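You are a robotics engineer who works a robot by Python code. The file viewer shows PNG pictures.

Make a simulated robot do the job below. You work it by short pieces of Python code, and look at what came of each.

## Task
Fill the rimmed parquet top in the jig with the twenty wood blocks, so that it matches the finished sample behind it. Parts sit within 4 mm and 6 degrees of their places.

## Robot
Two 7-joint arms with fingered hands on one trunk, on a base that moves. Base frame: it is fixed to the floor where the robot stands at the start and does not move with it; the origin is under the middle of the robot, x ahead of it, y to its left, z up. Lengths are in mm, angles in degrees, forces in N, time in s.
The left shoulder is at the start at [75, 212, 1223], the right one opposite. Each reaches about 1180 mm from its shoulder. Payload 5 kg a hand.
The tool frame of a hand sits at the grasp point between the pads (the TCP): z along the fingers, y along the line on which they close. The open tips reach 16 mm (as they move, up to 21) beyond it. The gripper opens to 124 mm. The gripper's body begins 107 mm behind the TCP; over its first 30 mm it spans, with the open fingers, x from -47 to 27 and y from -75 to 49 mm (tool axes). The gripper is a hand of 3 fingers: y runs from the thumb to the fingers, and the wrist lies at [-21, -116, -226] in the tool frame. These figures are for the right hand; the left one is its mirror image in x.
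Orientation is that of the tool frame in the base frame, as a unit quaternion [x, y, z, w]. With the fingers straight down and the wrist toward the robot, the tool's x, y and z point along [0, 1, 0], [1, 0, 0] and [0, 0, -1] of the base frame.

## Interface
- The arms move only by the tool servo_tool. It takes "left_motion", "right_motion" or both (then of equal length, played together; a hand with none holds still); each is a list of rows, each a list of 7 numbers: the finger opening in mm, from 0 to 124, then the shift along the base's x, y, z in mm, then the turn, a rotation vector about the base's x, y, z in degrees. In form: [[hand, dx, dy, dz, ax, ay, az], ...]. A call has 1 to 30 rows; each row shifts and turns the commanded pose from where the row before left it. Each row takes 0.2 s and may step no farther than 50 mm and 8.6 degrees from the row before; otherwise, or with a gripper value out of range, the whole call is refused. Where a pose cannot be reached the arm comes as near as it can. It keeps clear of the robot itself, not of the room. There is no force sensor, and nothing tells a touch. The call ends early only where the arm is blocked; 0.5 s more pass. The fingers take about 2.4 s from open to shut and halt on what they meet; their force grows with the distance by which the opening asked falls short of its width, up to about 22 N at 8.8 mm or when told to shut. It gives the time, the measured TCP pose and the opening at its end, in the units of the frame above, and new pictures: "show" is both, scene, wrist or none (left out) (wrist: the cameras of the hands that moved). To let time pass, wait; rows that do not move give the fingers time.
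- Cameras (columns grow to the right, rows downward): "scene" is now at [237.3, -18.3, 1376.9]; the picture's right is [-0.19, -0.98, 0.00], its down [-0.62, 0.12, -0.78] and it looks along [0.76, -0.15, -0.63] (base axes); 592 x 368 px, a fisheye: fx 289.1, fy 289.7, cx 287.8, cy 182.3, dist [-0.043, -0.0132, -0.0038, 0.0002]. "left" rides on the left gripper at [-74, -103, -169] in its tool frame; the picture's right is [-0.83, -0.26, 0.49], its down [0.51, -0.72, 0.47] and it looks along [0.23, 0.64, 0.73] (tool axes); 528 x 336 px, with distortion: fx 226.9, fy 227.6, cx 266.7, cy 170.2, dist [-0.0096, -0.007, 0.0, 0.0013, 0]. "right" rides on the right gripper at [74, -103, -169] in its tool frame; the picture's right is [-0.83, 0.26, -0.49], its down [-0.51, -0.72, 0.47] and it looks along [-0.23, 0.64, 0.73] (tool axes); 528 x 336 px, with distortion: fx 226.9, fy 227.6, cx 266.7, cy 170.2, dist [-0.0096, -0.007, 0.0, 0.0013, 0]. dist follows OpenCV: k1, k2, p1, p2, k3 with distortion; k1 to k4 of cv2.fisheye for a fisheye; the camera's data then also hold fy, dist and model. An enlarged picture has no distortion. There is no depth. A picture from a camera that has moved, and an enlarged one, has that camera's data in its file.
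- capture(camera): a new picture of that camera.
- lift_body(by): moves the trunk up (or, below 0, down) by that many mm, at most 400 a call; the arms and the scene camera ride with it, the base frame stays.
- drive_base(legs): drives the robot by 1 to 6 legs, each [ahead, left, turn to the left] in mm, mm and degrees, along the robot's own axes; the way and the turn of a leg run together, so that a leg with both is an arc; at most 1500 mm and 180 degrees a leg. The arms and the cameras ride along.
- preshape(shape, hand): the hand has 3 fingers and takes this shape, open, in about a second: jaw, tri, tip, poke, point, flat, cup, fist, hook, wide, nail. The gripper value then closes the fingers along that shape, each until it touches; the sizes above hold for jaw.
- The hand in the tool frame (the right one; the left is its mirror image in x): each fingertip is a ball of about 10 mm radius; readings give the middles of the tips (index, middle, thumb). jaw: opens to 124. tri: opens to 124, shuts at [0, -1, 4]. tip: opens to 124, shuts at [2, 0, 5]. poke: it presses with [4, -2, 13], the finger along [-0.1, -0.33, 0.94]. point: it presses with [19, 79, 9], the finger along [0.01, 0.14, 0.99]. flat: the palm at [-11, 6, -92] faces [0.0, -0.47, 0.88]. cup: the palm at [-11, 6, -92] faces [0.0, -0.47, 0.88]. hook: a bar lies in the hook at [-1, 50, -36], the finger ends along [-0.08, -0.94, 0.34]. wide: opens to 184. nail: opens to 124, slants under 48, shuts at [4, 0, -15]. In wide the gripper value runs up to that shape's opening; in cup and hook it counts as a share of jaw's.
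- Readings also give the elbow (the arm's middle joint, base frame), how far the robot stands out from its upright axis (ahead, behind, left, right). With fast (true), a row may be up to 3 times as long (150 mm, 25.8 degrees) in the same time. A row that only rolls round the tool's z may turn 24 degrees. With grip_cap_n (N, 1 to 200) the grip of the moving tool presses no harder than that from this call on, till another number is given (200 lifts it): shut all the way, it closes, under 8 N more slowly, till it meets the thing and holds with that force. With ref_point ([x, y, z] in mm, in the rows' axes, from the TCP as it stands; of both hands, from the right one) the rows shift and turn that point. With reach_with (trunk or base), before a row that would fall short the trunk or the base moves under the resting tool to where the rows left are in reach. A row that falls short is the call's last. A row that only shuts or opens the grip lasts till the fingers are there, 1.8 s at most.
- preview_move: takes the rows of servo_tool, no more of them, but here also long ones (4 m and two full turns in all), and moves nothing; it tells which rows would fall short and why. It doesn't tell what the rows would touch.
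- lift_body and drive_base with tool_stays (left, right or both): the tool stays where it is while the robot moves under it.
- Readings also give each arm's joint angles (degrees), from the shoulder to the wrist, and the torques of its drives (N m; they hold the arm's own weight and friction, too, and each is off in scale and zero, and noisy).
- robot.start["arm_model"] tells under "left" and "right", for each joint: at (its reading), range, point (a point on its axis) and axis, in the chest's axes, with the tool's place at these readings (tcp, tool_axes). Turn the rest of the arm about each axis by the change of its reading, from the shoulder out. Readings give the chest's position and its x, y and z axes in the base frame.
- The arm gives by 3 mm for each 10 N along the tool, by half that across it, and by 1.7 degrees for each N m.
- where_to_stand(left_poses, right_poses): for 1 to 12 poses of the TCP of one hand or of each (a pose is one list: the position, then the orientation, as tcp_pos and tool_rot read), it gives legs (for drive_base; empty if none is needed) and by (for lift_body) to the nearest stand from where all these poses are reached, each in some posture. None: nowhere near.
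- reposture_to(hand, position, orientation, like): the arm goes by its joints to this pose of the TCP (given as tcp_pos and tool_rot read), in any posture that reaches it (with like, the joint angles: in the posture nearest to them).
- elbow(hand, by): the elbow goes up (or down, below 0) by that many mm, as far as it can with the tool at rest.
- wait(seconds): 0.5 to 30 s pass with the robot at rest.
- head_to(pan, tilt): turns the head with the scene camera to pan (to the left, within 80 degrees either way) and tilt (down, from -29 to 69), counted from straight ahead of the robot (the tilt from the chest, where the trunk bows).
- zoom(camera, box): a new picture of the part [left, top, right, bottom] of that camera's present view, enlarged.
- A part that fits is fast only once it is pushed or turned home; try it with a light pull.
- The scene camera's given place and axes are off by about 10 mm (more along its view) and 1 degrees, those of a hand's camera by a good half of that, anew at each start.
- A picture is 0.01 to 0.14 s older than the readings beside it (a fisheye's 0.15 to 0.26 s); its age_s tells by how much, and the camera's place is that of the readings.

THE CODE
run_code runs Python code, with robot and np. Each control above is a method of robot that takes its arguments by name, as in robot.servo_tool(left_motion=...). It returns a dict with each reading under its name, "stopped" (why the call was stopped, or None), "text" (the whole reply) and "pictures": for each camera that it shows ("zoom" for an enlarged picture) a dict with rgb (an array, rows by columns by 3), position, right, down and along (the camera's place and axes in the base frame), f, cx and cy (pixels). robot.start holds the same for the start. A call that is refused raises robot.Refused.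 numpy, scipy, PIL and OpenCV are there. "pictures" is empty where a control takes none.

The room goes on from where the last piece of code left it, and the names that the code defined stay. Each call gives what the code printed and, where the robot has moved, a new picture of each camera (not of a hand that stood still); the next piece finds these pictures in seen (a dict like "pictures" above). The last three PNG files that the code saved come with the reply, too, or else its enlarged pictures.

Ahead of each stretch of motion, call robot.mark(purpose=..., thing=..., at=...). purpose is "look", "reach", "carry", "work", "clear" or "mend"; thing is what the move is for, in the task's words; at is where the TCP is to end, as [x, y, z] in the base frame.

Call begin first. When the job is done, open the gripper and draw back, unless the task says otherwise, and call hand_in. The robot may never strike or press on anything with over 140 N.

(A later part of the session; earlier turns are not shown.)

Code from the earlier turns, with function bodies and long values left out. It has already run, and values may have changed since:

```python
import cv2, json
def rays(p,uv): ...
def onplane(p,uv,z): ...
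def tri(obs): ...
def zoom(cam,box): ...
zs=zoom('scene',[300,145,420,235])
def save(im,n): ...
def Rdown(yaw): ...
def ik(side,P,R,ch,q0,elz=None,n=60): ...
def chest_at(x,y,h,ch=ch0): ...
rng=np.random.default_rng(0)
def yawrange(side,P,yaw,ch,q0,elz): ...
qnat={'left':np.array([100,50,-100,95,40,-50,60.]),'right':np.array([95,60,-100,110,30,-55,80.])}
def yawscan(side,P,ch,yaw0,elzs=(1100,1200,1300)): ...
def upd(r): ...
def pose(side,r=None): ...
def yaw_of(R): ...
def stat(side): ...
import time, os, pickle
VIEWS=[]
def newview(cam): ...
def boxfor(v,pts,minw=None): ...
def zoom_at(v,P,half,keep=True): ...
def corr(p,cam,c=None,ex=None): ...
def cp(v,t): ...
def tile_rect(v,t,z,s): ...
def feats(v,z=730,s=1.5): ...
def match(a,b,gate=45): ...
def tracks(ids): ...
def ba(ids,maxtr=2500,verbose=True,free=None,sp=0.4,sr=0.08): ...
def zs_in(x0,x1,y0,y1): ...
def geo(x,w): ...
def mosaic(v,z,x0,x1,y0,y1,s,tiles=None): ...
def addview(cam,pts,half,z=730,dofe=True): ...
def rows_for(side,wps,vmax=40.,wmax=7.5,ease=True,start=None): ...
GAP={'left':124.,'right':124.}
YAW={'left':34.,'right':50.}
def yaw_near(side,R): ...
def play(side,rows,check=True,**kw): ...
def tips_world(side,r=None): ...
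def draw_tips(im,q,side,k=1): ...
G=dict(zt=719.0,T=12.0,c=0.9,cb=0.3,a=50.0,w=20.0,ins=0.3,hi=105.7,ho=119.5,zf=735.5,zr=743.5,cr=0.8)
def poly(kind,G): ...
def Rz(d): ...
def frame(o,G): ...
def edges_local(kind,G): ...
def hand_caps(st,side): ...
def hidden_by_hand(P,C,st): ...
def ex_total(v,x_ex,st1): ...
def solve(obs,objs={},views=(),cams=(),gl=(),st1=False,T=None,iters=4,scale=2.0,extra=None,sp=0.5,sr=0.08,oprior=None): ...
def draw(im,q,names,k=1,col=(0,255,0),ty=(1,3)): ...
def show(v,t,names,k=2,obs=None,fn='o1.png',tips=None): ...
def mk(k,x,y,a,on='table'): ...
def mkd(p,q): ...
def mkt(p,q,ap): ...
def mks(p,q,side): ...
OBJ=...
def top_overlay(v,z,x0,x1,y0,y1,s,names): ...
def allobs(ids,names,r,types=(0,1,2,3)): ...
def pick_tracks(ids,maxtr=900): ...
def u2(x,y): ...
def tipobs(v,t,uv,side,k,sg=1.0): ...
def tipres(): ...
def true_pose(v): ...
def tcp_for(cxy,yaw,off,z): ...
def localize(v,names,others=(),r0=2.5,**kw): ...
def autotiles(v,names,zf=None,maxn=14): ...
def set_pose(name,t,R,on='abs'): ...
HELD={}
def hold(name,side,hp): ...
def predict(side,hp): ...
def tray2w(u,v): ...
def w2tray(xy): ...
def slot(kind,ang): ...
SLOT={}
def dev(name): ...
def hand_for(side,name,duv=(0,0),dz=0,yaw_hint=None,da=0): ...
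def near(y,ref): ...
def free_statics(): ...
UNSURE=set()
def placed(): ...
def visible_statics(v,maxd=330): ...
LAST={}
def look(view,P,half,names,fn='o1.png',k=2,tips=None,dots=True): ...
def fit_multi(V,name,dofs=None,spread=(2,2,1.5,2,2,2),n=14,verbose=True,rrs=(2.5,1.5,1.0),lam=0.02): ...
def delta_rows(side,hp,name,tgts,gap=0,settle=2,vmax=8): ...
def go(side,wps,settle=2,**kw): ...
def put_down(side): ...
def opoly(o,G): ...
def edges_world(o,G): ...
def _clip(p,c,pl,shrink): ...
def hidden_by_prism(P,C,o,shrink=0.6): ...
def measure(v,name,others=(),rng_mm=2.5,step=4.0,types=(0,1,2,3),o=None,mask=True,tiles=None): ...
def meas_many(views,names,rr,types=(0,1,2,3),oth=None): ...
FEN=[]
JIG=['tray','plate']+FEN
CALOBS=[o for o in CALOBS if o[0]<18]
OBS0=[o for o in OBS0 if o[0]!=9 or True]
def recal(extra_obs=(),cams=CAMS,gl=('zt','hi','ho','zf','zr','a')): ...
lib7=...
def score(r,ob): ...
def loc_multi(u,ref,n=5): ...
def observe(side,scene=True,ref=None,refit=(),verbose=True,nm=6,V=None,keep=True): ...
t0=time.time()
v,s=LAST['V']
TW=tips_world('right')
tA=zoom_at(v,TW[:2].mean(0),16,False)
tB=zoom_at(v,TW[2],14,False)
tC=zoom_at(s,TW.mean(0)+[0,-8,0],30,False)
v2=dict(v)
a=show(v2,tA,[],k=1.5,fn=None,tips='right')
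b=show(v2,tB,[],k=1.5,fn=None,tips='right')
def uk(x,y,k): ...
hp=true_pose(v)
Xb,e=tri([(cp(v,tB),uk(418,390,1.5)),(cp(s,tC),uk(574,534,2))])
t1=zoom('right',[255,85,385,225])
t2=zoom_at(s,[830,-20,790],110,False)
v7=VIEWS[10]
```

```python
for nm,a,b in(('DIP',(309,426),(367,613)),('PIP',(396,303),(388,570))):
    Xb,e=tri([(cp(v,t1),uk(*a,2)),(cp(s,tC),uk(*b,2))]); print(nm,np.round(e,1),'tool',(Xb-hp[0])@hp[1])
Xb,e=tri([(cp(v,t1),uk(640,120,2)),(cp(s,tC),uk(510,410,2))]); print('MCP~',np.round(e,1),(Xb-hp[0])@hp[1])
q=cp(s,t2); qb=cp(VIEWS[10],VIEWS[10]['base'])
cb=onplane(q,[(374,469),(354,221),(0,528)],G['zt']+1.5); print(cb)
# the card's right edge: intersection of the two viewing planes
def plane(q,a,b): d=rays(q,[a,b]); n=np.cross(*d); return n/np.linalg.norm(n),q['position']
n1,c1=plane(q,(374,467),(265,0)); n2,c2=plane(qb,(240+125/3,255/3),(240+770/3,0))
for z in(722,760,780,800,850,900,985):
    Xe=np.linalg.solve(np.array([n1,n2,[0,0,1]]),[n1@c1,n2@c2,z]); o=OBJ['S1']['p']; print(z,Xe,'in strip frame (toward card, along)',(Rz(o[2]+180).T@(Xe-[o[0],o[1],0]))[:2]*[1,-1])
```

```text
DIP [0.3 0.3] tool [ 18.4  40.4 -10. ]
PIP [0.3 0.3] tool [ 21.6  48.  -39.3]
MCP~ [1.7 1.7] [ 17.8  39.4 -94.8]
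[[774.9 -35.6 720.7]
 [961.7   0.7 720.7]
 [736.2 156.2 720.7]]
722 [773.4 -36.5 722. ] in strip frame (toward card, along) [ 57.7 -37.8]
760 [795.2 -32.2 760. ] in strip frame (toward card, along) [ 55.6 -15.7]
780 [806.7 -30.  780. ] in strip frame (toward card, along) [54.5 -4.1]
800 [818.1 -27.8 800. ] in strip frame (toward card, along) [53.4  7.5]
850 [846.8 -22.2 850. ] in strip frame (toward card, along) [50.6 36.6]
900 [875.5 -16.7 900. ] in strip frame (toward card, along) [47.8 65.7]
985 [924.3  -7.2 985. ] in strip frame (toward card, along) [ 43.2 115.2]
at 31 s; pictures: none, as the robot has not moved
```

```python
ims=[]
for i in(7,4):
    ims.append(cv2.resize(VIEWS[i]['base']['rgb'][:200,150:400],None,fx=2.5,fy=2.5,interpolation=cv2.INTER_CUBIC))
save(np.hstack(ims),'o1.png')
tS=zoom_at(s,[980,-560,760],120,False); save(tS['rgb'],'o2.png')
```

```text
at 31 s; pictures: o1.png, o2.png
```

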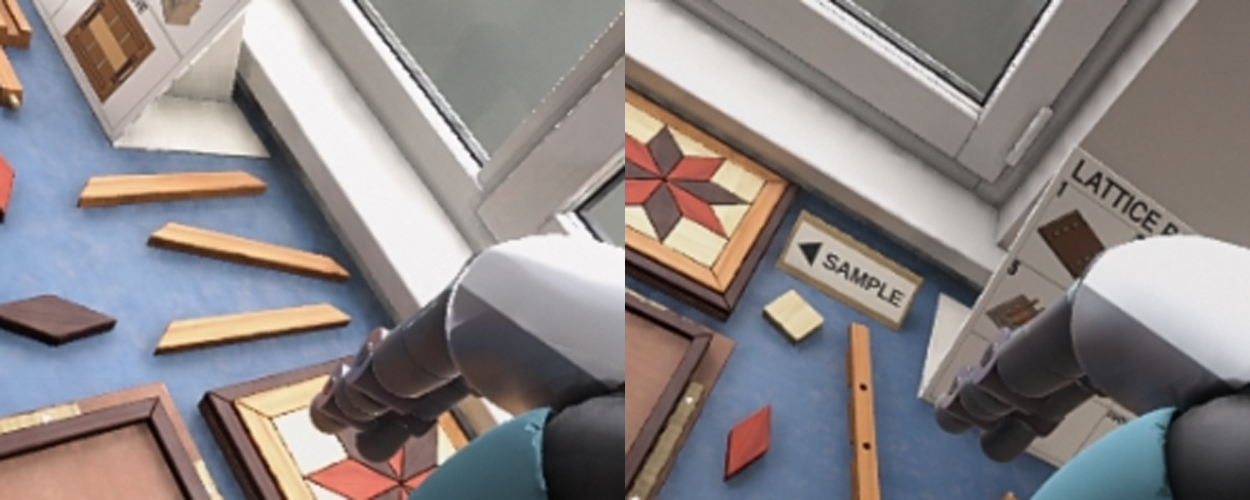

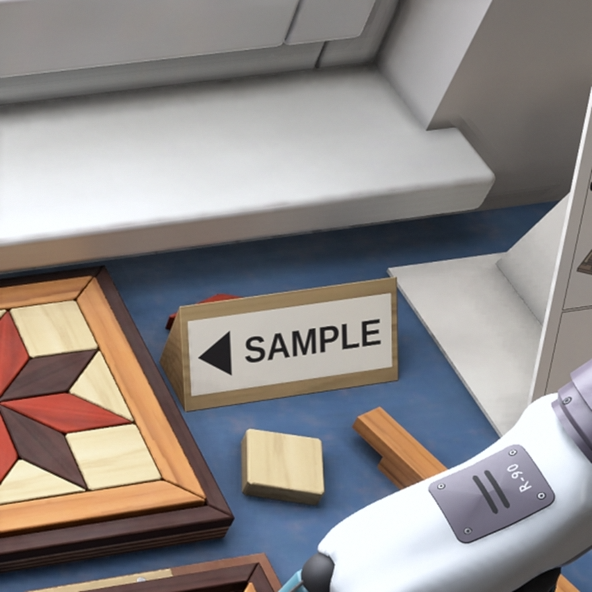

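```python
q7=cp(VIEWS[7],VIEWS[7]['base']); qS=cp(s,tS); q4=cp(VIEWS[4],VIEWS[4]['base'])
def a7(x,y): return (150+(x+.5)/2.5-.5,(y+.5)/2.5-.5)
def a4(x,y): return (150+(x-625+.5)/2.5-.5,(y+.5)/2.5-.5)
U=Rz(11.15)
def uvz(X): return U.T@X
for nm,ps,p7 in(('low',((0,275),(480,208)),((237,70),(395,325))),('top',((0,245),(492,178)),((243,40),(428,320)))):
    n1,c1=plane(qS,*ps); n2,c2=plane(q7,a7(*p7[0]),a7(*p7[1]))
    for vv in(-300,-750):
        Xe=np.linalg.solve(np.array([n1,n2,U[:,1]]),[n1@c1,n2@c2,vv]); print(nm,Xe,uvz(Xe))
for nm,a,b in(('sign top L',(181,306),(801,210)),('sign top R',(396,278),(923,283)),('sign bot L',(185,410),(778,267)),('sign bot R',(398,380),(899,330))):
    Xe,e=tri([(qS,a),(q4,a4(*b))]); print(nm,Xe,uvz(Xe),np.round(e,1))
print('sign back L',uvz(onplane(qS,[(160,358)],719.2)[0]))
print('red',[uvz(x) for x in onplane(qS,[(168,318),(218,294),(240,297)],731.2)])
print('sample far right',uvz(onplane(qS,[(104,266)],740)[0]),'near right',uvz(onplane(qS,[(233,520)],740)[0]))
for n in('S1','S2','Q1','Q3','Q4'): print(n,uvz(frame(OBJ[n],G)[0]))
```

```text
low [ 985.5 -111.5  740. ] [ 945.4 -300.   740. ]
low [1148.8 -538.   673.6] [1023.1 -750.   673.6]
top [ 967.7 -115.   783. ] [ 927.1 -300.   783. ]
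top [1084.1 -550.7  760.7] [ 957.2 -750.   760.7]
sign top L [ 980.5 -528.8  771.8] [ 859.8 -708.4  771.8] [0.8 0.8]
sign top R [1016.8 -687.4  764.9] [ 864.7 -871.1  764.9] [1.3 1.3]
sign bot L [ 939.8 -540.5  717.2] [ 817.6 -712.1  717.2] [0.4 0.4]
sign bot R [ 966.5 -695.1  721.7] [ 813.9 -868.9  721.7] [1.6 1.6]
sign back L [ 866.5 -711.8  719.2]
red [array([ 892.2, -724.2,  731.2]), array([ 909.1, -769.3,  731.2]), array([ 903.1, -783.9,  731.2])]
sample far right [ 943.7 -692.1  740. ] near right [ 702.1 -691.2  740. ]
S1 [ 794.7 -239.3  719.2]
S2 [ 837.9 -322.3  719.2]
Q1 [ 749.2 -750.7  719.2]
Q3 [896.1 391.7 719.2]
Q4 [887.8 297.9 719.2]
at 31 s; pictures: none, as the robot has not moved
```

```python
q0=cp(VIEWS[0],zs)
for nm,a,b in(('top',(494,177),(559,65)),('low',(480,208),(553,93)),('wall',(428,129),(497,37)),('window',(376,65),(437,2)),('sign top L',(181,306),(371,184)),('sign top R',(396,278),(523,144)),('red tip',(168,318),(353,197))):
    Xe,e=tri([(qS,a),(q0,b)]); print(nm,Xe,uvz(Xe),np.round(e,1))
```

```text
top [1107.7 -776.7  781.6] [ 936.6 -976.3  781.6] [0.3 0.3]
low [1112.9 -784.3  749.1] [ 940.3 -984.7  749.1] [1.3 1.3]
wall [1153.1 -738.   789.3] [ 988.6 -947.1  789.3] [0.8 0.8]
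window [1241.6 -725.9  782.3] [1077.8 -952.3  782.3] [0.4 0.4]
sign top L [ 981.9 -529.4  771.4] [ 861.  -709.2  771.4] [0.2 0.2]
sign top R [1006.1 -680.5  775.1] [ 855.5 -862.2  775.1] [0.4 0.4]
red tip [1012.1 -536.4  734.5] [ 889.3 -722.   734.5] [0.3 0.3]
at 31 s; pictures: none, as the robot has not moved
```

```python
def sl(kind,ang): return tray2w(*slot(kind,ang)[:2])
def feas(side,xy,yaw,ch,z=745):
    P=np.array([xy[0],xy[1],z]); sh=ch[0]+ch[1]@np.array([20,211.7*(1 if side=='left' else -1),0]); y0=np.degrees(np.arctan2(P[1]-sh[1],P[0]-sh[0]))
    w=P+Rdown(yaw)@[-21*(1 if side=='right' else -1),-116,-226]; D=np.linalg.norm(w-sh); best=None
    for elz in(1150,1250,1050,1350):
        q=qnat[side]; ys=np.linspace(y0+(40 if side=='right' else -40),yaw,6)
        for y in ys: q,e,a,pts=ik(side,P,Rdown(y),ch,q,elz,40)
        if e<1 and a<.5: return '%4d'%D
    return '%4dX'%D
O=lambda n:OBJ[n]['p'][:2]
R4xy=(U@[890,-767,0])[:2]
jobs=[('right','S2',O('S2'),84,sl('s',180),11),('right','S1',O('S1'),106,sl('s',0),191),('left','S4',O('S4'),11,sl('s',90),-79),
('left','Q3',O('Q3'),-89,sl('q',45),-79),('left','Q4',O('Q4'),-87,sl('q',135),-79),('right','Q1',O('Q1'),-11,sl('q',315),11),('right','Q2',O('Q2'),14,sl('q',225),11),
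('left','T1',O('T1'),54,sl('t',180),11),('right','T1',O('T1'),54,sl('t',-90),101),('left','T2',O('T2'),12,sl('t',90),-79),('right','T3',O('T3'),201,sl('t',0),191),('right','T4',O('T4'),-77,sl('t',-90),101),
('right','R4',R4xy,-79,sl('d',157.5),-11),('right','D3',O('D3'),82,sl('d',202.5),101),('right','R2',O('R2'),72,sl('d',-22.5),56),('left','D4',O('D4'),30,sl('d',22.5),-34),('left','D2',O('D2'),41,sl('d',202.5),-34),('left','R1',O('R1'),29,sl('d',67.5),11),('right','D1',O('D1'),64,sl('d',112.5),11)]
stands=[(105,-244,4.2),(90,-130,4.2),(80,-80,0),(70,-60,4.2),(80,-120,-6)]
print(stands)
for side,n,a,ya,b,yb in jobs:
    print('%5s %s'%(side,n),' | '.join('%-5s %-5s'%(feas(side,a,ya,chest_at(*st),738),feas(side,b,yb,chest_at(*st),765)) for st in stands))
```

```text
[(105, -244, 4.2), (90, -130, 4.2), (80, -80, 0), (70, -60, 4.2), (80, -120, -6)]
right S2  766   343X |  761   391  |  783   430  |  777   440  |  807   424 
right S1  776   695  |  759   709  |  775   738  |  767   737  |  804   754 
 left S4  569   557  |  518   621  |  495   642  |  505   676  |  500   599 
 left Q3  996X  622  |  930X  685  |  898   705  |  903   739  |  913   662 
 left Q4  937X  536  |  879   610  |  850   635  |  858   669  |  861   589 
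right Q1  639   480  |  686   527  |  724   566  |  731   573  |  726   565 
right Q2  621   390  |  712   449  |  759   489  |  776X  501  |  737   481 
 left T1  369X  573  |  437X  672  |  464X  707  |  493X  739X |  421X  657 
right T1  416   592  |  370   651  |  374   693  |  366X  703  |  403   689 
 left T2  374   563  |  450   629  |  480   650  |  509   683  |  436   606 
right T3  635   685  |  608   699  |  620   728  |  611   727  |  650   744 
right T4  435   592  |  483   651  |  521   693  |  531   703  |  518   689 
right R4  825   368  |  850   395  |  882   428  |  882   434  |  895   431 
right D3  666   528  |  755   580  |  803   621  |  819   630  |  782   619 
right R2  645   517  |  716   567  |  760   607  |  772   615  |  750   606 
 left D4  653   586  |  593   665  |  565   691  |  573   725  |  576   644 
 left D2  318X  563  |  338X  652  |  349X  683  |  374   716  |  321X  634 
 left R1  481   581  |  531   670  |  548   701  |  579   734  |  509   652 
right D1  538   390  |  542   420  |  567   454  |  566   460  |  584   458
at 31 s; pictures: none, as the robot has not moved
```

```python
o=OBJ['S2']['p']; P=tcp_for(o[:2],o[2]+180,(-2,0),G['zt']+19.3)
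robot.mark(purpose='reach',thing='border strip',at=P.tolist())
r=upd(robot.drive_base(legs=[[-19,165,-4.2]])); print(r['robot x, y, heading']); stat('right'); stat('left')
YAW['right']=yaw_of(pose('right')[1]); YAW['left']=yaw_of(pose('left')[1])
p0=pose('right')[0]
go('right',[(p0+[30,30,15],94,42),(P+[-15,-10,60],o[2]+180,42),(P+[0,0,25],o[2]+180,42)]); stat('right')
```

```text
[78.7, -79.8, 0.1]
right p [ 608.6 -420.9  791.1] yaw 96.19 z [-0.004, -0.004, -1.0] gap 41.9 jaw tips [[8.6, 32.0, 4.9], [-16.0, 30.0, 5.6], [-0.4, -32.3, 2.7]] q [95.7, 76.9, -90.0, 110.7, 115.0, -57.4, -77.2] elb [287.5, -746.7, 1166.8] t 32.9
left p [ 526.8  521.4 1000.1] yaw 30.00 z [-0.001, 0.003, -1.0] gap 123.8 jaw tips [[-8.7, 71.4, 4.2], [15.9, 72.4, 5.0], [0.5, -71.9, 2.2]] q [127.5, 115.0, -95.9, 132.5, 60.5, -69.7, 51.6] elb [-14.2, 578.8, 1191.5] t 32.9
right p [ 882.6 -151.3  765.1] yaw 84.15 z [0.004, -0.002, -1.0] gap 41.9 jaw tips [[8.6, 32.0, 4.9], [-16.0, 30.0, 5.6], [-0.4, -32.3, 2.7]] q [100.7, 34.4, -89.4, 75.2, 108.4, -52.1, -55.4] elb [549.6, -531.3, 1094.5] t 36.0
at 36 s; pictures: scene, right, left
```

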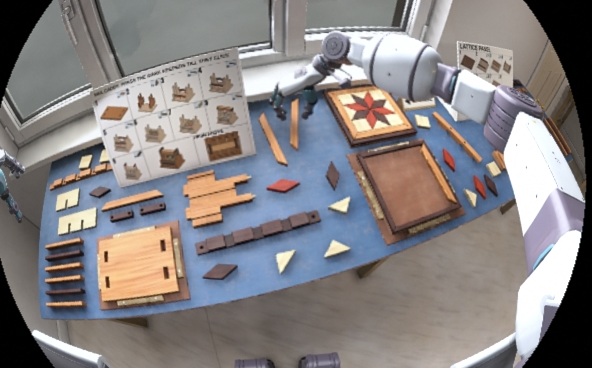

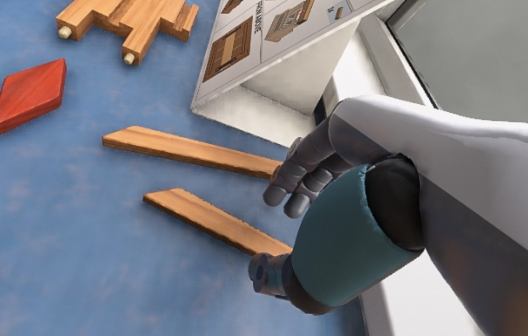

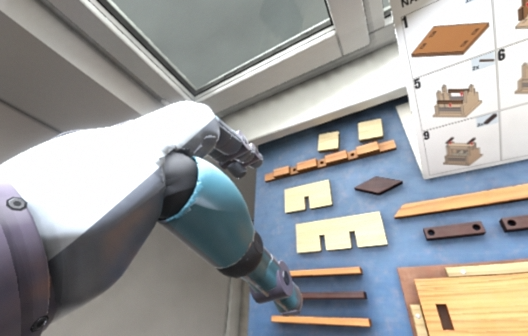

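```python
lib8=r'''
def ghost(name):
    g=name+'_0'; OBJ[g]=dict(k=OBJ[name]['k'],p=OBJ[name]['p'].copy(),on='table'); UNSURE.add(g)
    for L in(OBS0,CALOBS): L[:]=[(o[0],g,*o[2:]) if o[1]==name else o for o in L]
def grip(side,name,P,yaw,hp,cap=6,pre=None,vmax=14):
    g=GAP[side]; rows=rows_for(side,(pre or [])+[(P,yaw,g)],vmax=vmax,start=hp)+[[g,0,0,0,0,0,0],[0,0,0,0,0,0,0],[0,0,0,0,0,0,0]]
    play(side,rows,grip_cap_n=cap); stat(side)
def gripped(side,name,ref=(),fn='o1.png',half=55,r0=3,nm=8,spread=(2,2,2,0,0,0)):
    ghost(name); UNSURE.add(name)
    v=newview(side); st=sorted(visible_statics(v),key=lambda n:np.linalg.norm(OBJ[n]['p'][:2]-pose(side)[0][:2]))[:3]+list(ref)
    autotiles(v,[name],zf=5); autotiles(v,[n for n in st if n not in FEN],zf=3,maxn=6); obr=loc_multi(v,st); CALOBS.extend(obr)
    ob=fit_multi([v],name,n=nm,spread=spread); hp=true_pose(v); hold(name,side,hp); LAST.update(V=[v],ob=obr+ob,hp=hp)
    print(' view',v['id'],st,len(obr),'ex',v['e0'][3:].round(1).tolist(),'hand',hp[0],'in hand',HELD[side][1],'angle %.1f'%(OBJ[name]['p'][2]-yaw_of(hp[1])))
    t=zoom(side,[190,140,350,300] if side=='right' else [178,140,338,300]); show(v,t,[name],k=1.3,obs=ob,fn=fn); return hp
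'''
open('lib8.py','w').write(lib8); exec(lib8)
vL=addview('left',[(800,520),(680,460),(660,350),(560,380),(560,520)],70)
hp=observe('right',scene=False,ref=['S2'])
o=OBJ['S2']['p']; P=tcp_for(o[:2],o[2]+180,(-2,-0.5),G['zt']+19.5)
grip('right','S2',P,o[2]+180,hp,cap=6); hp=gripped('right','S2')
```

```text
Traceback (most recent call last):
  File "code53", line 19, in <module>
    hp=observe('right',scene=False,ref=['S2'])
ValueError: operands could not be broadcast together with shapes (0,) (3,)
at 36 s; pictures: 273_zoom.png, 274_zoom.png, 275_zoom.png
```

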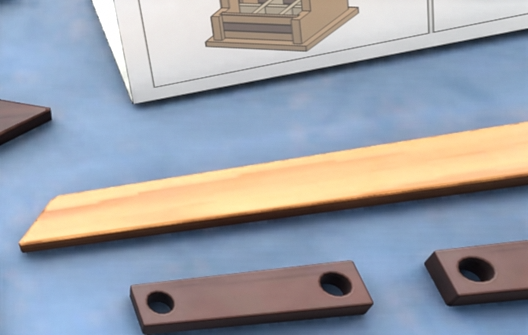

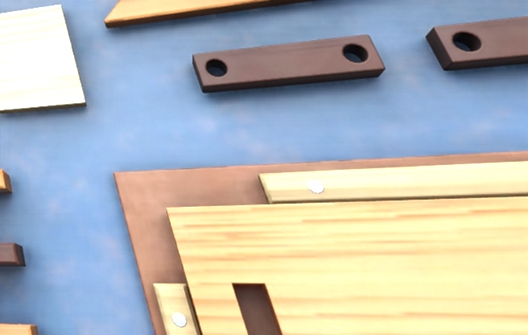

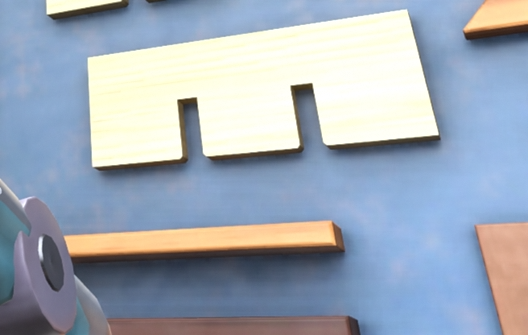

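```python
_auto=autotiles
def autotiles(v,names,**k):
    if len(names): _auto(v,names,**k)
hp=observe('right',scene=False,ref=['S2'])
o=OBJ['S2']['p']; P=tcp_for(o[:2],o[2]+180,(-2,-0.5),G['zt']+19.5)
assert np.abs(VIEWS[-1]['e0'][3:]).max()<4
grip('right','S2',P,o[2]+180,hp,cap=6); hp=gripped('right','S2')
```

```text
view 24 right ex [0.6, -0.7, 1.1] ref 133/143 {}
 hand [ 883.  -151.9  766.1] yaw 84.22 tilt [0.003, -0.0019]
right p [ 882.2 -153.   737.3] yaw 83.58 z [0.002, -0.004, -1.0] gap 18.5 jaw tips [[8.6, 16.3, 4.5], [-16.5, 16.1, 5.2], [0.2, -23.1, 3.0]] q [98.5, 33.8, -89.0, 73.6, 107.7, -51.0, -56.7] elb [548.5, -524.5, 1079.9] t 38.8
   S2 score 26.2/30 [884.41, -157.98, -96.26, 0.0, 0.0, 0.0] sd [0.19, 0.24, 0.21]
   S2 score 18.3/27 [885.91, -159.09, -97.79, 0.0, 0.0, 0.0] sd [0.23, 0.29, 0.26]
   S2 score 17.3/30 [885.27, -158.66, -97.16, 0.0, 0.0, 0.0] sd [0.28, 0.31, 0.31]
 view 25 ['S1', 'R1'] 92 ex [-0.2, -1.0, 0.8] hand [ 881.9 -154.2  738. ] in hand [-3.  -3.4 18.8] angle -179.7
at 39 s; pictures: scene, right, o1.png
```

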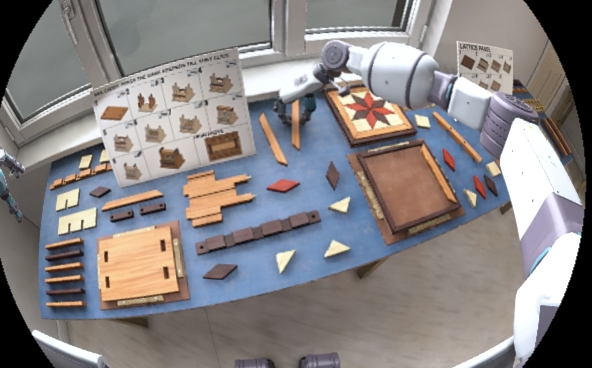

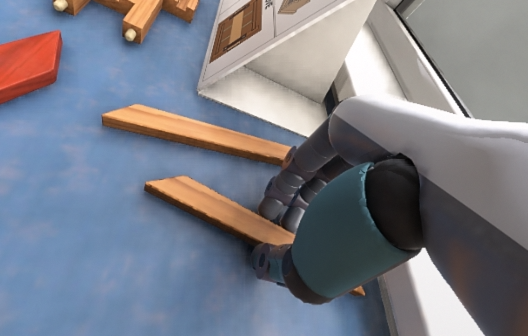

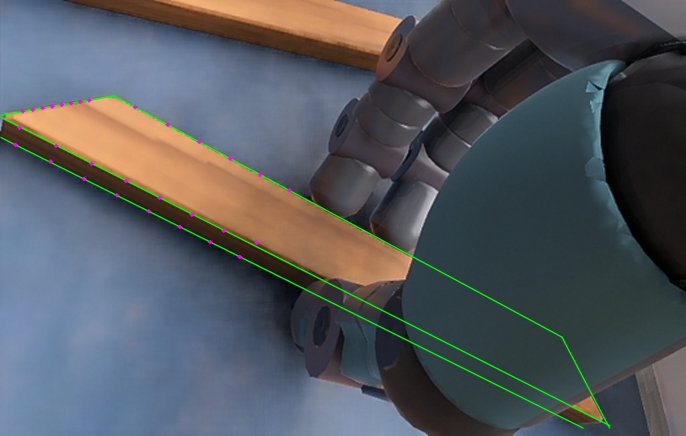

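```python
def carry(side,name,ang,hp,via,duv=(0,0),dz=17,yaw_hint=None,thing='wood block',vmax=34,mid=None,appr=None):
    SLOT[name]=ang; P,Rh=hand_for(side,name,duv,dz,yaw_hint); yw=near(yaw_of(Rh),YAW[side] if yaw_hint is None else yaw_hint); print('to',P,round(yw,1))
    robot.mark(purpose='carry',thing=thing,at=(P-[0,0,dz-7]).tolist())
    y0=yaw_near(side,hp[1]); wps=[(hp[0]+np.array(d[:3]),y0+(d[3] if len(d)>3 else 0),0) for d in via]+[(np.array(p,float),y,0) for p,y in (mid or [])]
    back=wps[-1][0]-P; back[2]=0; back*=12/np.linalg.norm(back)
    wps+=[(P+back+[0,0,16],yw,0),(P,yw,0)]
    go(side,wps,vmax=vmax,start=hp); stat(side)
def both(name,P,half,names=None,k=1.2):
    v,s=LAST['V']; names=names or [name]
    a=look(v,P,half,names,None,k=k*1.25); b=look(s,P,half*1.2,names,None,k=k); h=max(a.shape[0],b.shape[0])
    pad=lambda im:np.pad(im,((0,h-im.shape[0]),(0,0),(0,0)))
    save(np.hstack([pad(a),pad(b)]),'o1.png')
carry('right','S2',180,hp,[(0,0,7),(-25,0,22),(-70,-40,50,-8)],duv=(0,0),yaw_hint=11,thing='border strip')
hp=observe('right',refit=['S3']); both('S2',[*tray2w(-96,20),750],70,['S2','S3'])
```

```text
to [ 552.1 -469.2  772.8] 10.9
right p [ 555.4 -468.9  771.3] yaw 10.71 z [0.004, 0.005, -1.0] gap 16.3 jaw tips [[7.8, 15.7, 4.5], [-16.1, 17.1, 4.3], [0.8, -21.2, 3.7]] q [86.6, 93.5, -96.1, 133.4, 26.5, -36.2, 61.2] elb [157.3, -769.5, 1218.3] t 43.0
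 view 26 right ex [1.1, 1.0, -0.0] ref 229/270 {'S2': '29/32'}
 view 27 scene ex [0.7, 0.0, 0.3] ref 180/206 {'S2': '39/44', 'S3': '21/25'}
 hand [ 556.7 -468.4  771.6] yaw 10.54 tilt [0.0058, 0.0029]
  S2 [553.62, -472.56, -168.31, 753.39, 1.98, -0.51] sd [0.34, 0.21, 0.24, 0.87, 0.59, 0.68] dev [4.33, -0.68, 0.54] over floor 16.4
  S3 [662.25, -547.95, -79.52] sd [0.35, 0.55, 0.44] dev [-0.02, 0.7, -0.66] 
  in hand [-3.5 -3.9 18.2]
at 43 s; pictures: scene, right, o1.png
```

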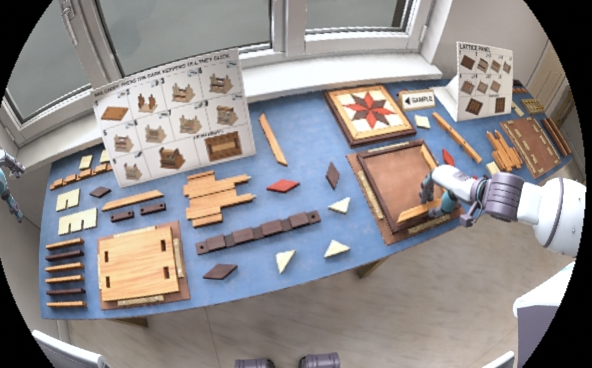

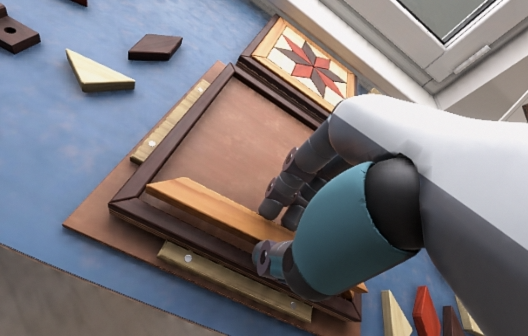

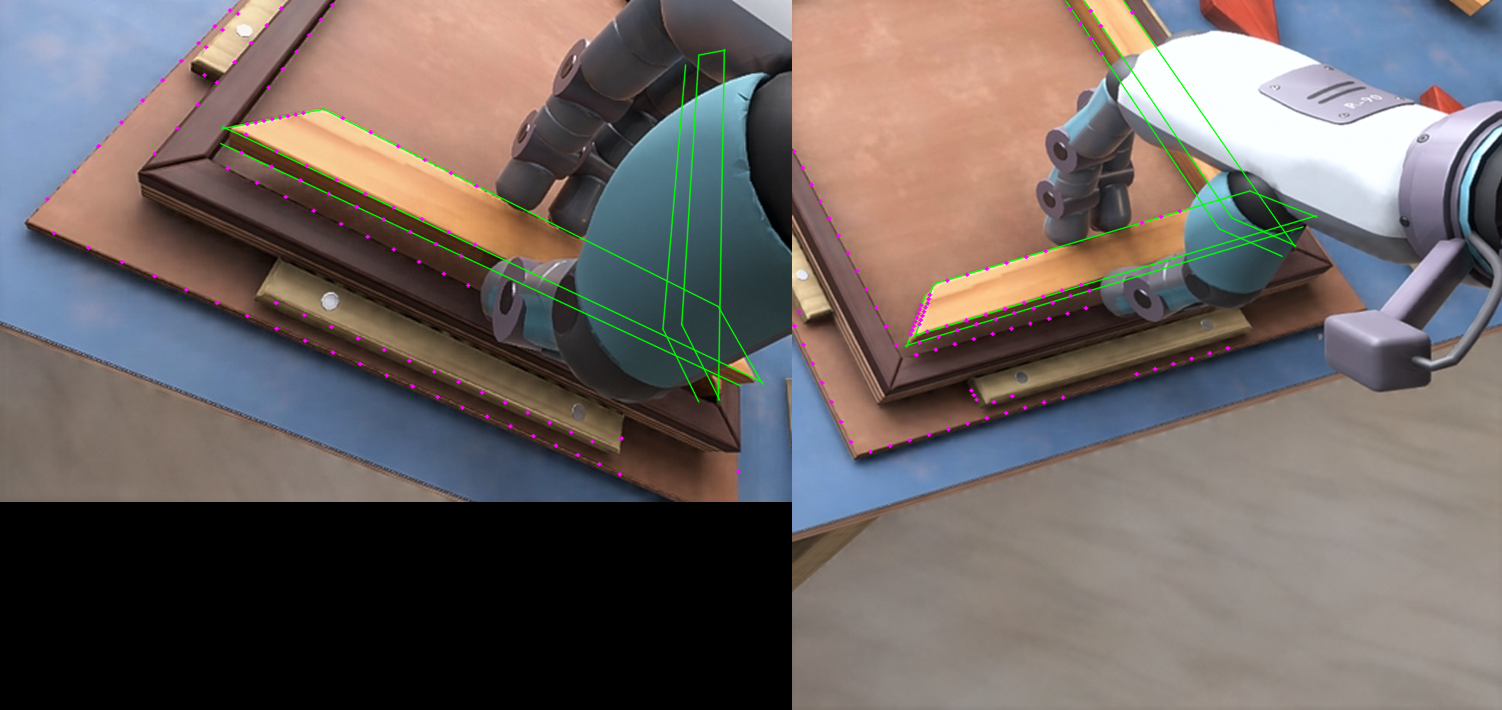

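```python
def hand_caps(st,side):
    m=1 if side=='right' else -1; tp=np.array(st[side+'_fingertips']); caps=[]; A=lambda *a:np.array(a,float)
    for k,xb in((0,12),(1,-16)):
        T=tp[k]; y=T[1]; x=T[0]*m
        dip=A(x,12.5+0.9*y,-9.5-0.02*y); pip=A(x+(xb-x)*.3,32+0.52*y,-38); mcp=A(xb,33,-95)
        caps+=[(A(x,y,T[2]),dip,10.3),(dip-[4,0,0],dip+[4,0,0],10.5),(dip,pip,11),(pip-[4,0,0],pip+[4,0,0],12.5),(pip,mcp,13)]
    T=tp[2]; y=T[1]; x=T[0]*m
    ip=A(x,-15+0.93*y,-12); mp=A(0,-30+0.62*y,-47); cm=A(-2,-47+0.15*y,-92)
    caps+=[(A(x,y,T[2]),ip,12),(ip-[5,0,0],ip+[5,0,0],13),(ip,mp,13),(mp+(cm-mp)*.45,cm,22),(mp,mp,16.5)]
    caps+=[(A(-2,22,-105),A(-12,-60,-165),27),(A(-12,-60,-165),A(-21,-116,-226),36),(A(-21,-116,-226),A(-21,-150,-270),55)]
    p,R=pose(side,st); M_=np.array([m,1,1]); return [(p+R@(a*M_),p+R@(b*M_),r) for a,b,r in caps]
def maskim(v,box=None,k=2):
    q=corr(v['base'],v['cam']); im=v['base']['rgb']; H,W=im.shape[:2]; x0,y0,x1,y1=box
    xs,ys=np.meshgrid(np.arange(x0,x1),np.arange(y0,y1)); d=rays(q,np.c_[xs.ravel(),ys.ravel()])
    mk_=hidden_by_hand(q['position']+d*(300 if v['cam']!='scene' else 900),q['position'],v['st']).reshape(xs.shape).astype(np.uint8)
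    im=cv2.resize(im[y0:y1,x0:x1],None,fx=k,fy=k,interpolation=cv2.INTER_CUBIC); mk_=cv2.resize(mk_,None,fx=k,fy=k,interpolation=cv2.INTER_NEAREST)
    cs,_=cv2.findContours(mk_,cv2.RETR_LIST,cv2.CHAIN_APPROX_NONE); cv2.drawContours(im,cs,-1,(0,255,0),1); return im
save(np.hstack([maskim(VIEWS[i],(220,100,420,336),2) for i in(26,24,7)]),'o1.png')
save(np.hstack([maskim(VIEWS[27],(400,150,560,240),4),maskim(VIEWS[21],(370,110,530,200),4)]),'o2.png')
```

```text
at 43 s; pictures: o1.png, o2.png
```

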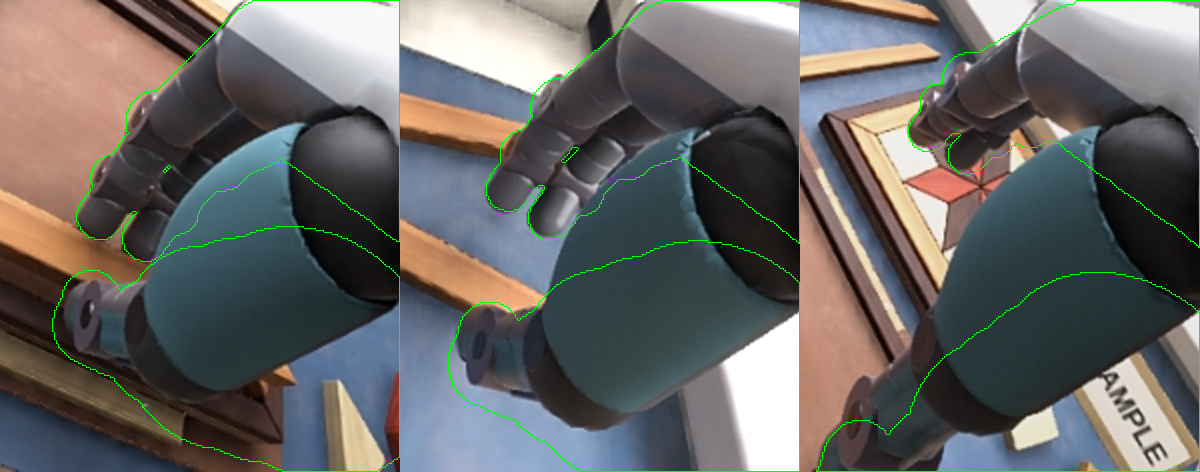

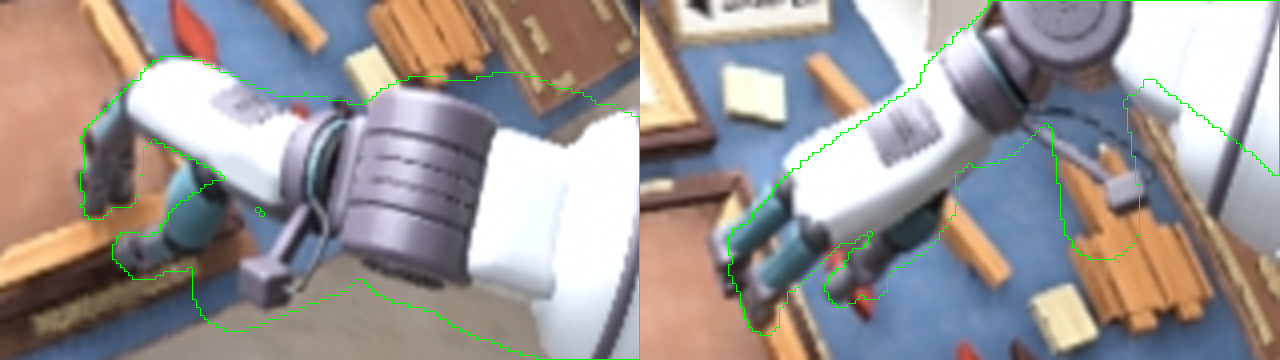

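```python
def tool_on_x(v,uv,x):
    q=corr(v['base'],v['cam']); p,R=pose(v['cam'],v['st']); c=(q['position']-p)@R; d=rays(q,[uv])[0]@R; t=(x-c[0])/d[0]; return c+t*d,t/q['f']
for i,pts in((26,[(272,253,1),(313,270,2),(403,203,4)]),(24,[(271,278,1),(314,283,2),(403,203,4)]),(7,[(258,315,1),(306,288,2),(403,203,4)])):
    print(i,VIEWS[i]['st']['right_fingertips'][2],[(a.round(1).tolist(),round(float(b),2)) for a,b in[tool_on_x(VIEWS[i],p[:2],p[2]) for p in pts]])
```

```text
26 [0.8, -21.2, 3.7] [([1.0, -26.2, -9.6], 0.77), ([2.0, -47.0, -62.0], 0.54), ([4.0, -31.4, -113.5], 0.43)]
24 [-0.4, -32.3, 2.7] [([1.0, -42.6, -14.5], 0.72), ([2.0, -51.2, -61.4], 0.54), ([4.0, -28.9, -111.6], 0.44)]
7 [-0.4, -72.0, 1.6] [([1.0, -63.2, -7.6], 0.73), ([2.0, -52.1, -54.7], 0.56), ([4.0, -27.6, -111.4], 0.44)]
at 43 s; pictures: none, as the robot has not moved
```

```python
def hand_caps(st,side):
    m=1 if side=='right' else -1; tp=np.array(st[side+'_fingertips']); caps=[]; A=lambda *a:np.array(a,float)
    for k,xb in((0,12),(1,-16)):
        T=tp[k]; y=T[1]; x=T[0]*m
        dip=A(x,12.5+0.9*y,-9.5-0.02*y); pip=A(x+(xb-x)*.3,32+0.52*y,-38); mcp=A(xb,33,-95)
        caps+=[(A(x,y,T[2]),dip,10.3),(dip-[4,0,0],dip+[4,0,0],10.5),(dip,pip,11),(pip-[4,0,0],pip+[4,0,0],12.5),(pip,mcp,13.5)]
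    T=tp[2]; y=T[1]; x=T[0]*m
    ip=A(x,-17+0.76*y,-12); mp=A(2,-45+0.13*y,-59); cm=A(4,-30,-112)
    caps+=[(A(x,y,T[2]),ip,12),(ip-[4,0,0],ip+[4,0,0],12.5),(ip,mp,13.5),(mp+(cm-mp)*.35,cm,23),(mp,mp,17.5)]
    caps+=[(A(0,25,-105),A(-12,-60,-165),28),(A(-12,-60,-165),A(-21,-116,-226),36),(A(-21,-116,-226),A(-21,-150,-270),55)]
    p,R=pose(side,st); M_=np.array([m,1,1]); return [(p+R@(a*M_),p+R@(b*M_),r) for a,b,r in caps]
save(np.hstack([maskim(VIEWS[i],(220,140,420,336),2) for i in(26,24,7)]),'o2.png')
v,s=LAST['V']; v['tiles'].append(zoom('right',[320,255,408,311]))
hp=observe('right',V=[v,s],keep=False); show(v,v['tiles'][-1],['S2'],k=1.3,obs=LAST['ob']);
```

```text
view 26 right ex [1.2, 0.9, -0.4] ref 185/220 {'S2': '28/32'}
 view 27 scene ex [0.9, 0.2, 0.6] ref 149/166 {'S2': '39/46'}
 hand [ 556.9 -468.4  771.2] yaw 10.57 tilt [0.0066, 0.0039]
  S2 [553.52, -472.63, -168.44, 753.7, 2.2, -0.37] sd [0.34, 0.21, 0.24, 0.86, 0.58, 0.68] dev [4.22, -0.73, 0.41] over floor 16.7
  in hand [-3.6 -4.3 17.4]
at 43 s; pictures: o2.png, o1.png
```

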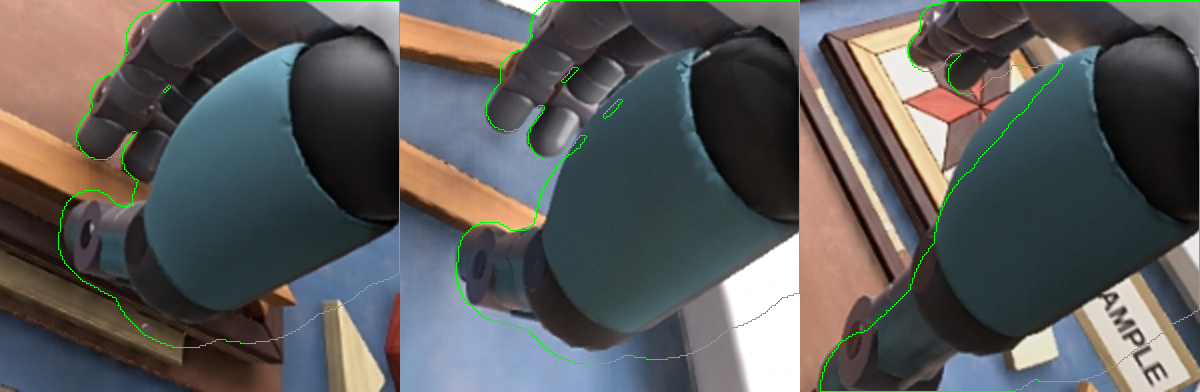

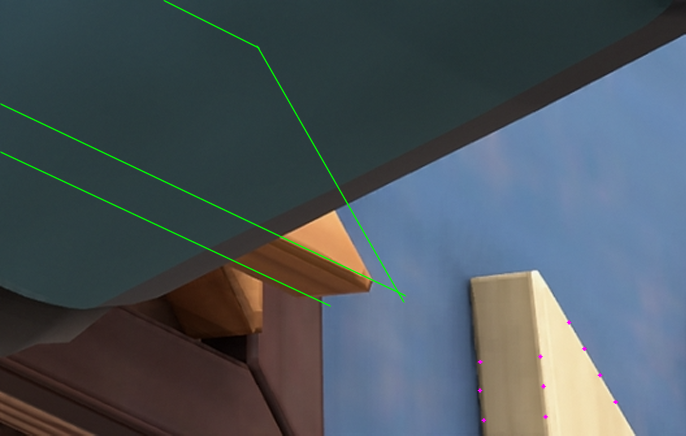

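```python
_hbh=hidden_by_hand
def hidden_by_hand(P,C,st):
    out=_hbh(P,C,st)
    for side in('left','right'):
        p,R=pose(side,st); m=1 if side=='right' else -1; c=(C-p)@R
        if np.linalg.norm(c-[74*m,-103,-169])<40:
            d=(P-C)@R*[m,1,1]; z=d@[-0.23,0.64,0.73]; x=266.7+226.9*(d@[-0.83,0.26,-0.49])/z; y=170.2+227.6*(d@[-0.51,-0.72,0.47])/z
            if side=='right': out&=~((x>330)&(x<418)&(y>305-(x-322)*0.5))
    return out
hp=observe('right',V=[v,s],keep=False,nm=12); show(v,v['tiles'][-1],['S2'],k=1.3,obs=LAST['ob']);
```

```text
view 26 right ex [-0.4, 0.0, 0.3] ref 174/231 {'S2': '25/32'}
 view 27 scene ex [0.1, 0.0, 0.8] ref 149/166 {'S2': '44/49'}
 hand [ 555.3 -469.   771.9] yaw 10.53 tilt [0.0073, 0.006]
  S2 [554.51, -472.28, -167.48, 749.11, 0.1, -1.46] sd [0.33, 0.22, 0.23, 0.83, 0.57, 0.69] dev [5.26, -0.57, 1.37] over floor 12.1
  in hand [-3.2 -1.6 22.7]
at 43 s; pictures: o1.png
```

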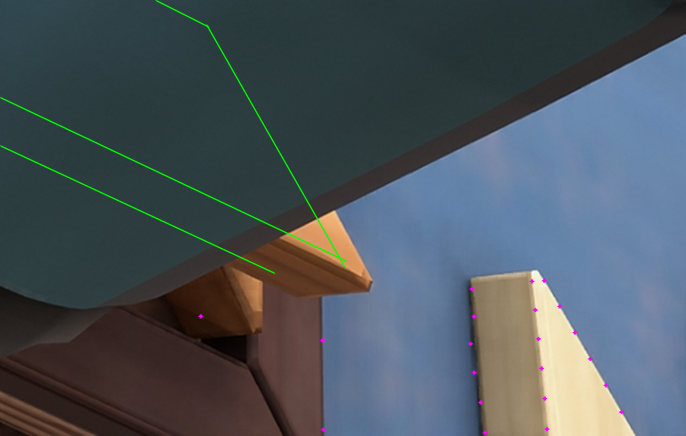

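```python
ref=JIG+['T3','T4','D1']
def resid_table(u,ref,rr=2.0):
    ob=meas_many([u],ref,rr); D={}
    for o in ob: D.setdefault((o[1],o[2]//4,o[2]%4),[]).append(o[5])
    print(' ; '.join('%s.%d.%d n%d %.1f±%.1f'%(*k,len(x),np.median(x),np.std(x)) for k,x in D.items() if len(x)>=3))
for e in([0,0,0,-0.4,0,0.3],[0,0,0,1.2,0.9,-0.4]):
    v['e0']=np.array(e,float); v['ex']=v['e0'].copy()
    for rr in(1.2,1.0,1.0):
        ob=meas_many([v],ref,rr); r,_=solve(ob,views=[v['id']],sp=1.0,sr=0.1,iters=3)
    print(v['e0'].round(2).tolist(),score(r,ob),len(ob),true_pose(v)[0]); resid_table(v,ref)
print('scene'); resid_table(s,JIG)
```

```text
[-0.01, -0.24, -0.29, -0.27, 0.75, -0.17] 218.60902197267234 288 [ 555.5 -468.7  771.6]
tray.0.3 n14 0.2±0.1 ; tray.1.3 n13 0.2±0.1 ; tray.2.1 n11 -1.2±0.2 ; tray.4.0 n15 -0.1±0.1 ; tray.5.1 n23 -0.2±0.1 ; plate.1.1 n27 0.2±0.1 ; plate.2.3 n20 0.3±0.3 ; F1.0.1 n14 0.3±0.1 ; F2.0.3 n14 -0.4±0.2 ; T3.0.2 n10 0.2±0.2 ; T3.0.3 n10 0.5±0.0 ; T3.1.2 n10 -0.1±0.3 ; T3.1.3 n10 1.6±0.4 ; T3.2.0 n15 -0.1±0.0 ; T4.1.0 n5 -0.5±0.0 ; T4.2.2 n8 0.0±0.1 ; T4.2.3 n11 -0.7±0.1 ; D1.0.0 n10 0.2±0.0 ; D1.1.1 n10 0.2±0.0 ; D1.2.2 n10 -1.1±0.1 ; D1.2.3 n10 0.0±0.0 ; D1.3.2 n10 0.0±0.4 ; D1.3.3 n10 0.0±0.0
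[-0.05, -0.14, -0.15, 1.32, 0.96, -0.41] 246.3886863404125 290 [ 557.  -468.4  771.2]
tray.0.3 n14 0.1±0.0 ; tray.1.3 n14 0.1±0.0 ; tray.2.1 n11 -0.1±0.1 ; tray.4.0 n15 -0.1±0.0 ; tray.5.1 n23 -0.1±0.0 ; plate.1.1 n27 0.2±0.1 ; plate.2.3 n22 -0.1±0.1 ; F1.0.1 n14 0.3±0.1 ; F2.0.3 n4 0.1±0.3 ; T3.0.2 n10 -0.3±0.2 ; T3.0.3 n10 0.1±0.0 ; T3.1.2 n10 -0.2±0.3 ; T3.1.3 n10 1.5±0.4 ; T3.2.0 n15 0.0±0.0 ; T4.1.0 n5 0.1±0.0 ; T4.2.2 n8 0.3±0.1 ; T4.2.3 n10 -0.5±0.1 ; D1.0.0 n10 0.1±0.0 ; D1.1.1 n10 0.0±0.0 ; D1.2.2 n10 -1.0±0.1 ; D1.2.3 n10 0.0±0.0 ; D1.3.2 n10 -0.0±0.5 ; D1.3.3 n10 0.0±0.0
scene
tray.0.3 n21 -0.0±0.1 ; tray.1.1 n21 -0.1±0.1 ; tray.2.1 n10 -0.2±0.1 ; tray.4.1 n23 0.0±0.1 ; tray.7.1 n8 0.0±0.0 ; plate.0.1 n12 -0.2±0.2 ; plate.1.3 n27 -0.3±0.1 ; plate.2.3 n20 -0.2±0.3 ; F0.0.1 n14 0.1±0.1 ; F1.0.3 n14 -1.3±0.1 ; F2.3.3 n3 0.3±0.1
at 43 s; pictures: none, as the robot has not moved
```

```python
src=open('lib1.py').read(); i=src.index('def solve('); j=src.index('def draw(')
ssrc=src[i:j].replace("spec+=[(OBJ[n]['p'],k,OBJ[n]['p'][k],(oprior or {}).get(k,20)) for k in dofs]","spec+=[(OBJ[n]['p'],k,PRI[n][0][k],PRI[n][1][k]) if n in PRI else (OBJ[n]['p'],k,OBJ[n]['p'][k],(oprior or {}).get(k,20)) for k in dofs]")
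PRI={}; exec(ssrc)
lib9=r'''
def meas_many(views,names,rr,types=(0,1,2,3),oth=None):
    oth=oth if oth is not None else [n for n in OBJ if OBJ[n]['on']!='table']
    return [o for v in views for n in names for o in measure(v,n,oth,rng_mm=rr,types=types if n not in FEN else (0,1))]
def loc_multi(u,ref,n=7):
    prev=[w['e0'] for w in VIEWS[:u['id']] if w['cam']==u['cam'] and 'e0' in w]
    starts=[np.zeros(6)]+([prev[-1].copy()] if prev else []); best=None
    if u['cam']!='scene': starts+=[np.r_[rng.normal(size=3)*0.1,rng.normal(size=3)*1.4] for _ in range(n-2)]
    for k,e in enumerate(starts):
        u['e0']=e.copy(); u['ex']=e.copy(); ob=[]
        for rr in(2.5,1.3,0.9):
            ob=meas_many([u],ref,rr,types=(0,1,3) if rr>2 else (0,1,2,3))
            if len(ob)<10: break
            r,_=solve(ob,views=[u['id']],sp=1.0,sr=0.15,iters=3,scale=2 if rr<2 else 3)
        else:
            sc=score(r,ob)
            if best is None or sc>best[0]: best=(sc,u['e0'].copy(),ob)
            if k>=2 and best[0]>0.88*len(best[2]): break
    if best is None: u['e0']=np.zeros(6); u['ex']=np.zeros(6); return []
    u['e0']=best[1]; u['ex']=best[1].copy(); return best[2]
def fit_multi(V,name,dofs=None,spread=(2,2,1.5,2,2,2),n=14,verbose=True,rrs=(2.5,1.5,1.0)):
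    o=OBJ[name]; p0=o['p'].copy(); dofs=dofs or ([0,1,2,3,4,5] if o['on']=='abs' else [0,1,2]); res=[]
    for i in range(n):
        o['p'][:]=p0
        if i: o['p'][dofs]+=rng.normal(size=len(dofs))*np.array(spread)[dofs]*0.8
        for rr in rrs:
            ob=meas_many(V,[name],rr)
            if len(ob)<6: break
            r,sd=solve(ob,{name:dofs},oprior={0:3,1:3,2:3,3:3,4:4,5:4},iters=2,scale=2 if rr<2 else 4)
        else:
            sc=score(r,ob)
            if name in PRI: sc-=0.3*(((o['p'][:6]-PRI[name][0][:6])/PRI[name][1])[dofs]**2).sum()
            res.append((sc,o['p'].copy(),ob,[sd[id(o['p']),k] for k in dofs]))
    if not res: o['p'][:]=p0; print(name,'not seen'); return []
    res.sort(key=lambda a:-a[0]); o['p'][:]=res[0][1]
    if verbose:
        shown=[]
        for sc,p,ob,sd in res:
            if not any(np.abs(p-q).max()<0.6 for q in shown) and len(shown)<2: shown.append(p); print('  ',name,'score %.1f/%d'%(sc,len(ob)),p[:len(dofs)].round(2).tolist(),'sd',np.round(sd,2).tolist())
    return res[0][2]
HELD0={}
def observe(side,scene=True,ref=None,refit=(),verbose=True,nm=8,V=None,keep=True,hsig=(1.5,1.5,2.0,0.7,1.0,1.0)):
    name=HELD[side][0] if side in HELD else None
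    fresh=V is None
    if fresh: V=[newview(side)]+([newview('scene')] if scene else [])
    v=V[0]
    if name: predict(side,pose(side))
    mov=([name] if name else [])+list(refit)
    st=sorted([n for n in visible_statics(v) if n not in mov],key=lambda n:np.linalg.norm(OBJ[n]['p'][:2]-pose(side)[0][:2]))[:3]
    ref=list(JIG if ref is None else ref); ref+=[n for n in st if n not in ref]
    if fresh:
        autotiles(v,mov,zf=5); autotiles(v,[n for n in ref if n not in FEN],zf=3,maxn=9)
        for s in V[1:]: autotiles(s,mov+[n for n in ref if n in('tray','plate') or 'tray' not in ref],maxn=10)
    obr=[o for u in V for o in loc_multi(u,ref)]
    PRI.clear()
    if name:
        cur=HELD[side]; HELD[side]=HELD0.get(name,cur); predict(side,true_pose(v)); PRI[name]=(OBJ[name]['p'].copy(),np.array(hsig)); HELD[side]=cur; predict(side,true_pose(v))
    for n in refit: PRI[n]=(OBJ[n]['p'].copy(),np.array([1.5,1.5,2,1,2,2]))
    obm=[]
    for n in mov: obm+=fit_multi(V,n,n=nm,verbose=False,spread=(1.5,1.5,1.2,0.7,0.8,0.8))
    fr={n:[0,1,2,3,4,5] if OBJ[n]['on']=='abs' else [0,1,2] for n in mov if sum(x[1]==n for x in obm)>6}
    ob=obr+obm; r,sd=solve(ob,fr,views=[u['id'] for u in V],sp=1.0,sr=0.15,iters=2); PRI.clear()
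    hp=true_pose(v)
    if keep: CALOBS.extend([o for o in obr if OBJ[o[1]]['on']!='tray'])
    if verbose:
        for u in V:
            k=np.array([x[0]==u['id'] and x[1] in ref for x in ob]); kk=[x for x,b in zip(ob,k) if b]
            print(' view',u['id'],u['cam'],'ex',u['e0'].round(1).tolist(),'ref %.0f/%d'%(score(r[k],kk) if kk else 0,len(kk)),{n:'%.0f/%d'%(score(r[k],[x for x,b in zip(ob,k) if b]),k.sum()) for n in mov for k in [np.array([x[0]==u['id'] and x[1]==n for x in ob])] if k.any()})
        print(' hand',hp[0],'yaw %.2f'%yaw_of(hp[1]),'tilt',hp[1][:2,2].round(4).tolist())
        for n in fr:
            p=OBJ[n]['p']; print(' ',n,p[:6 if OBJ[n]['on']=='abs' else 3].round(1).tolist(),'sd',[round(float(sd[id(p),k]),2) for k in fr[n]],('dev '+str(dev(n).round(2).tolist())) if n in SLOT else '',('over floor %.1f'%(p[3]-G['zf'])) if OBJ[n]['on']=='abs' else '')
    if name: hold(name,side,hp); print('  in hand',HELD[side][1])
    LAST.update(V=V,ob=ob,hp=hp); return hp
'''
open('lib9.py','w').write(lib9); exec(lib9)
_gripped=gripped
def gripped(side,name,**k):
    hp=_gripped(side,name,**k); HELD0[name]=HELD[side]; return hp
Rin=Rdown(0).T@Rz(-179.7); HELD0['S2']=('S2',np.array([-3.0,-3.4,18.8]),Rin); HELD['right']=HELD0['S2']
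OBJ['S3']['p'][:3]=[*tray2w(0.08,-96.36+0.33),OBJ['tray']['p'][2]-90.35]
CALOBS[:]=[o for o in CALOBS if o[0] not in(26,27)]
t0=time.time(); hp=observe('right',V=[v,s]); print(time.time()-t0); show(v,v['tiles'][-1],['S2','S3'],k=1.3,obs=LAST['ob']);
```

```text
view 26 right ex [-0.1, -0.2, -0.2, 1.1, 1.0, -0.6] ref 188/222 {'S2': '31/35'}
 view 27 scene ex [0.0, 0.1, -0.0, 0.9, 0.3, 0.7] ref 143/156 {'S2': '38/46'}
 hand [ 556.9 -468.3  771.1] yaw 10.56 tilt [0.0071, 0.0037]
  S2 [554.0, -472.4, -168.1, 752.3, 1.2, 0.1] sd [0.18, 0.17, 0.13, 0.28, 0.18, 0.59] dev [4.74, -0.64, 0.72] over floor 15.2
  in hand [-3.6 -3.8 18.8]
9.85939908027649
at 43 s; pictures: o1.png
```

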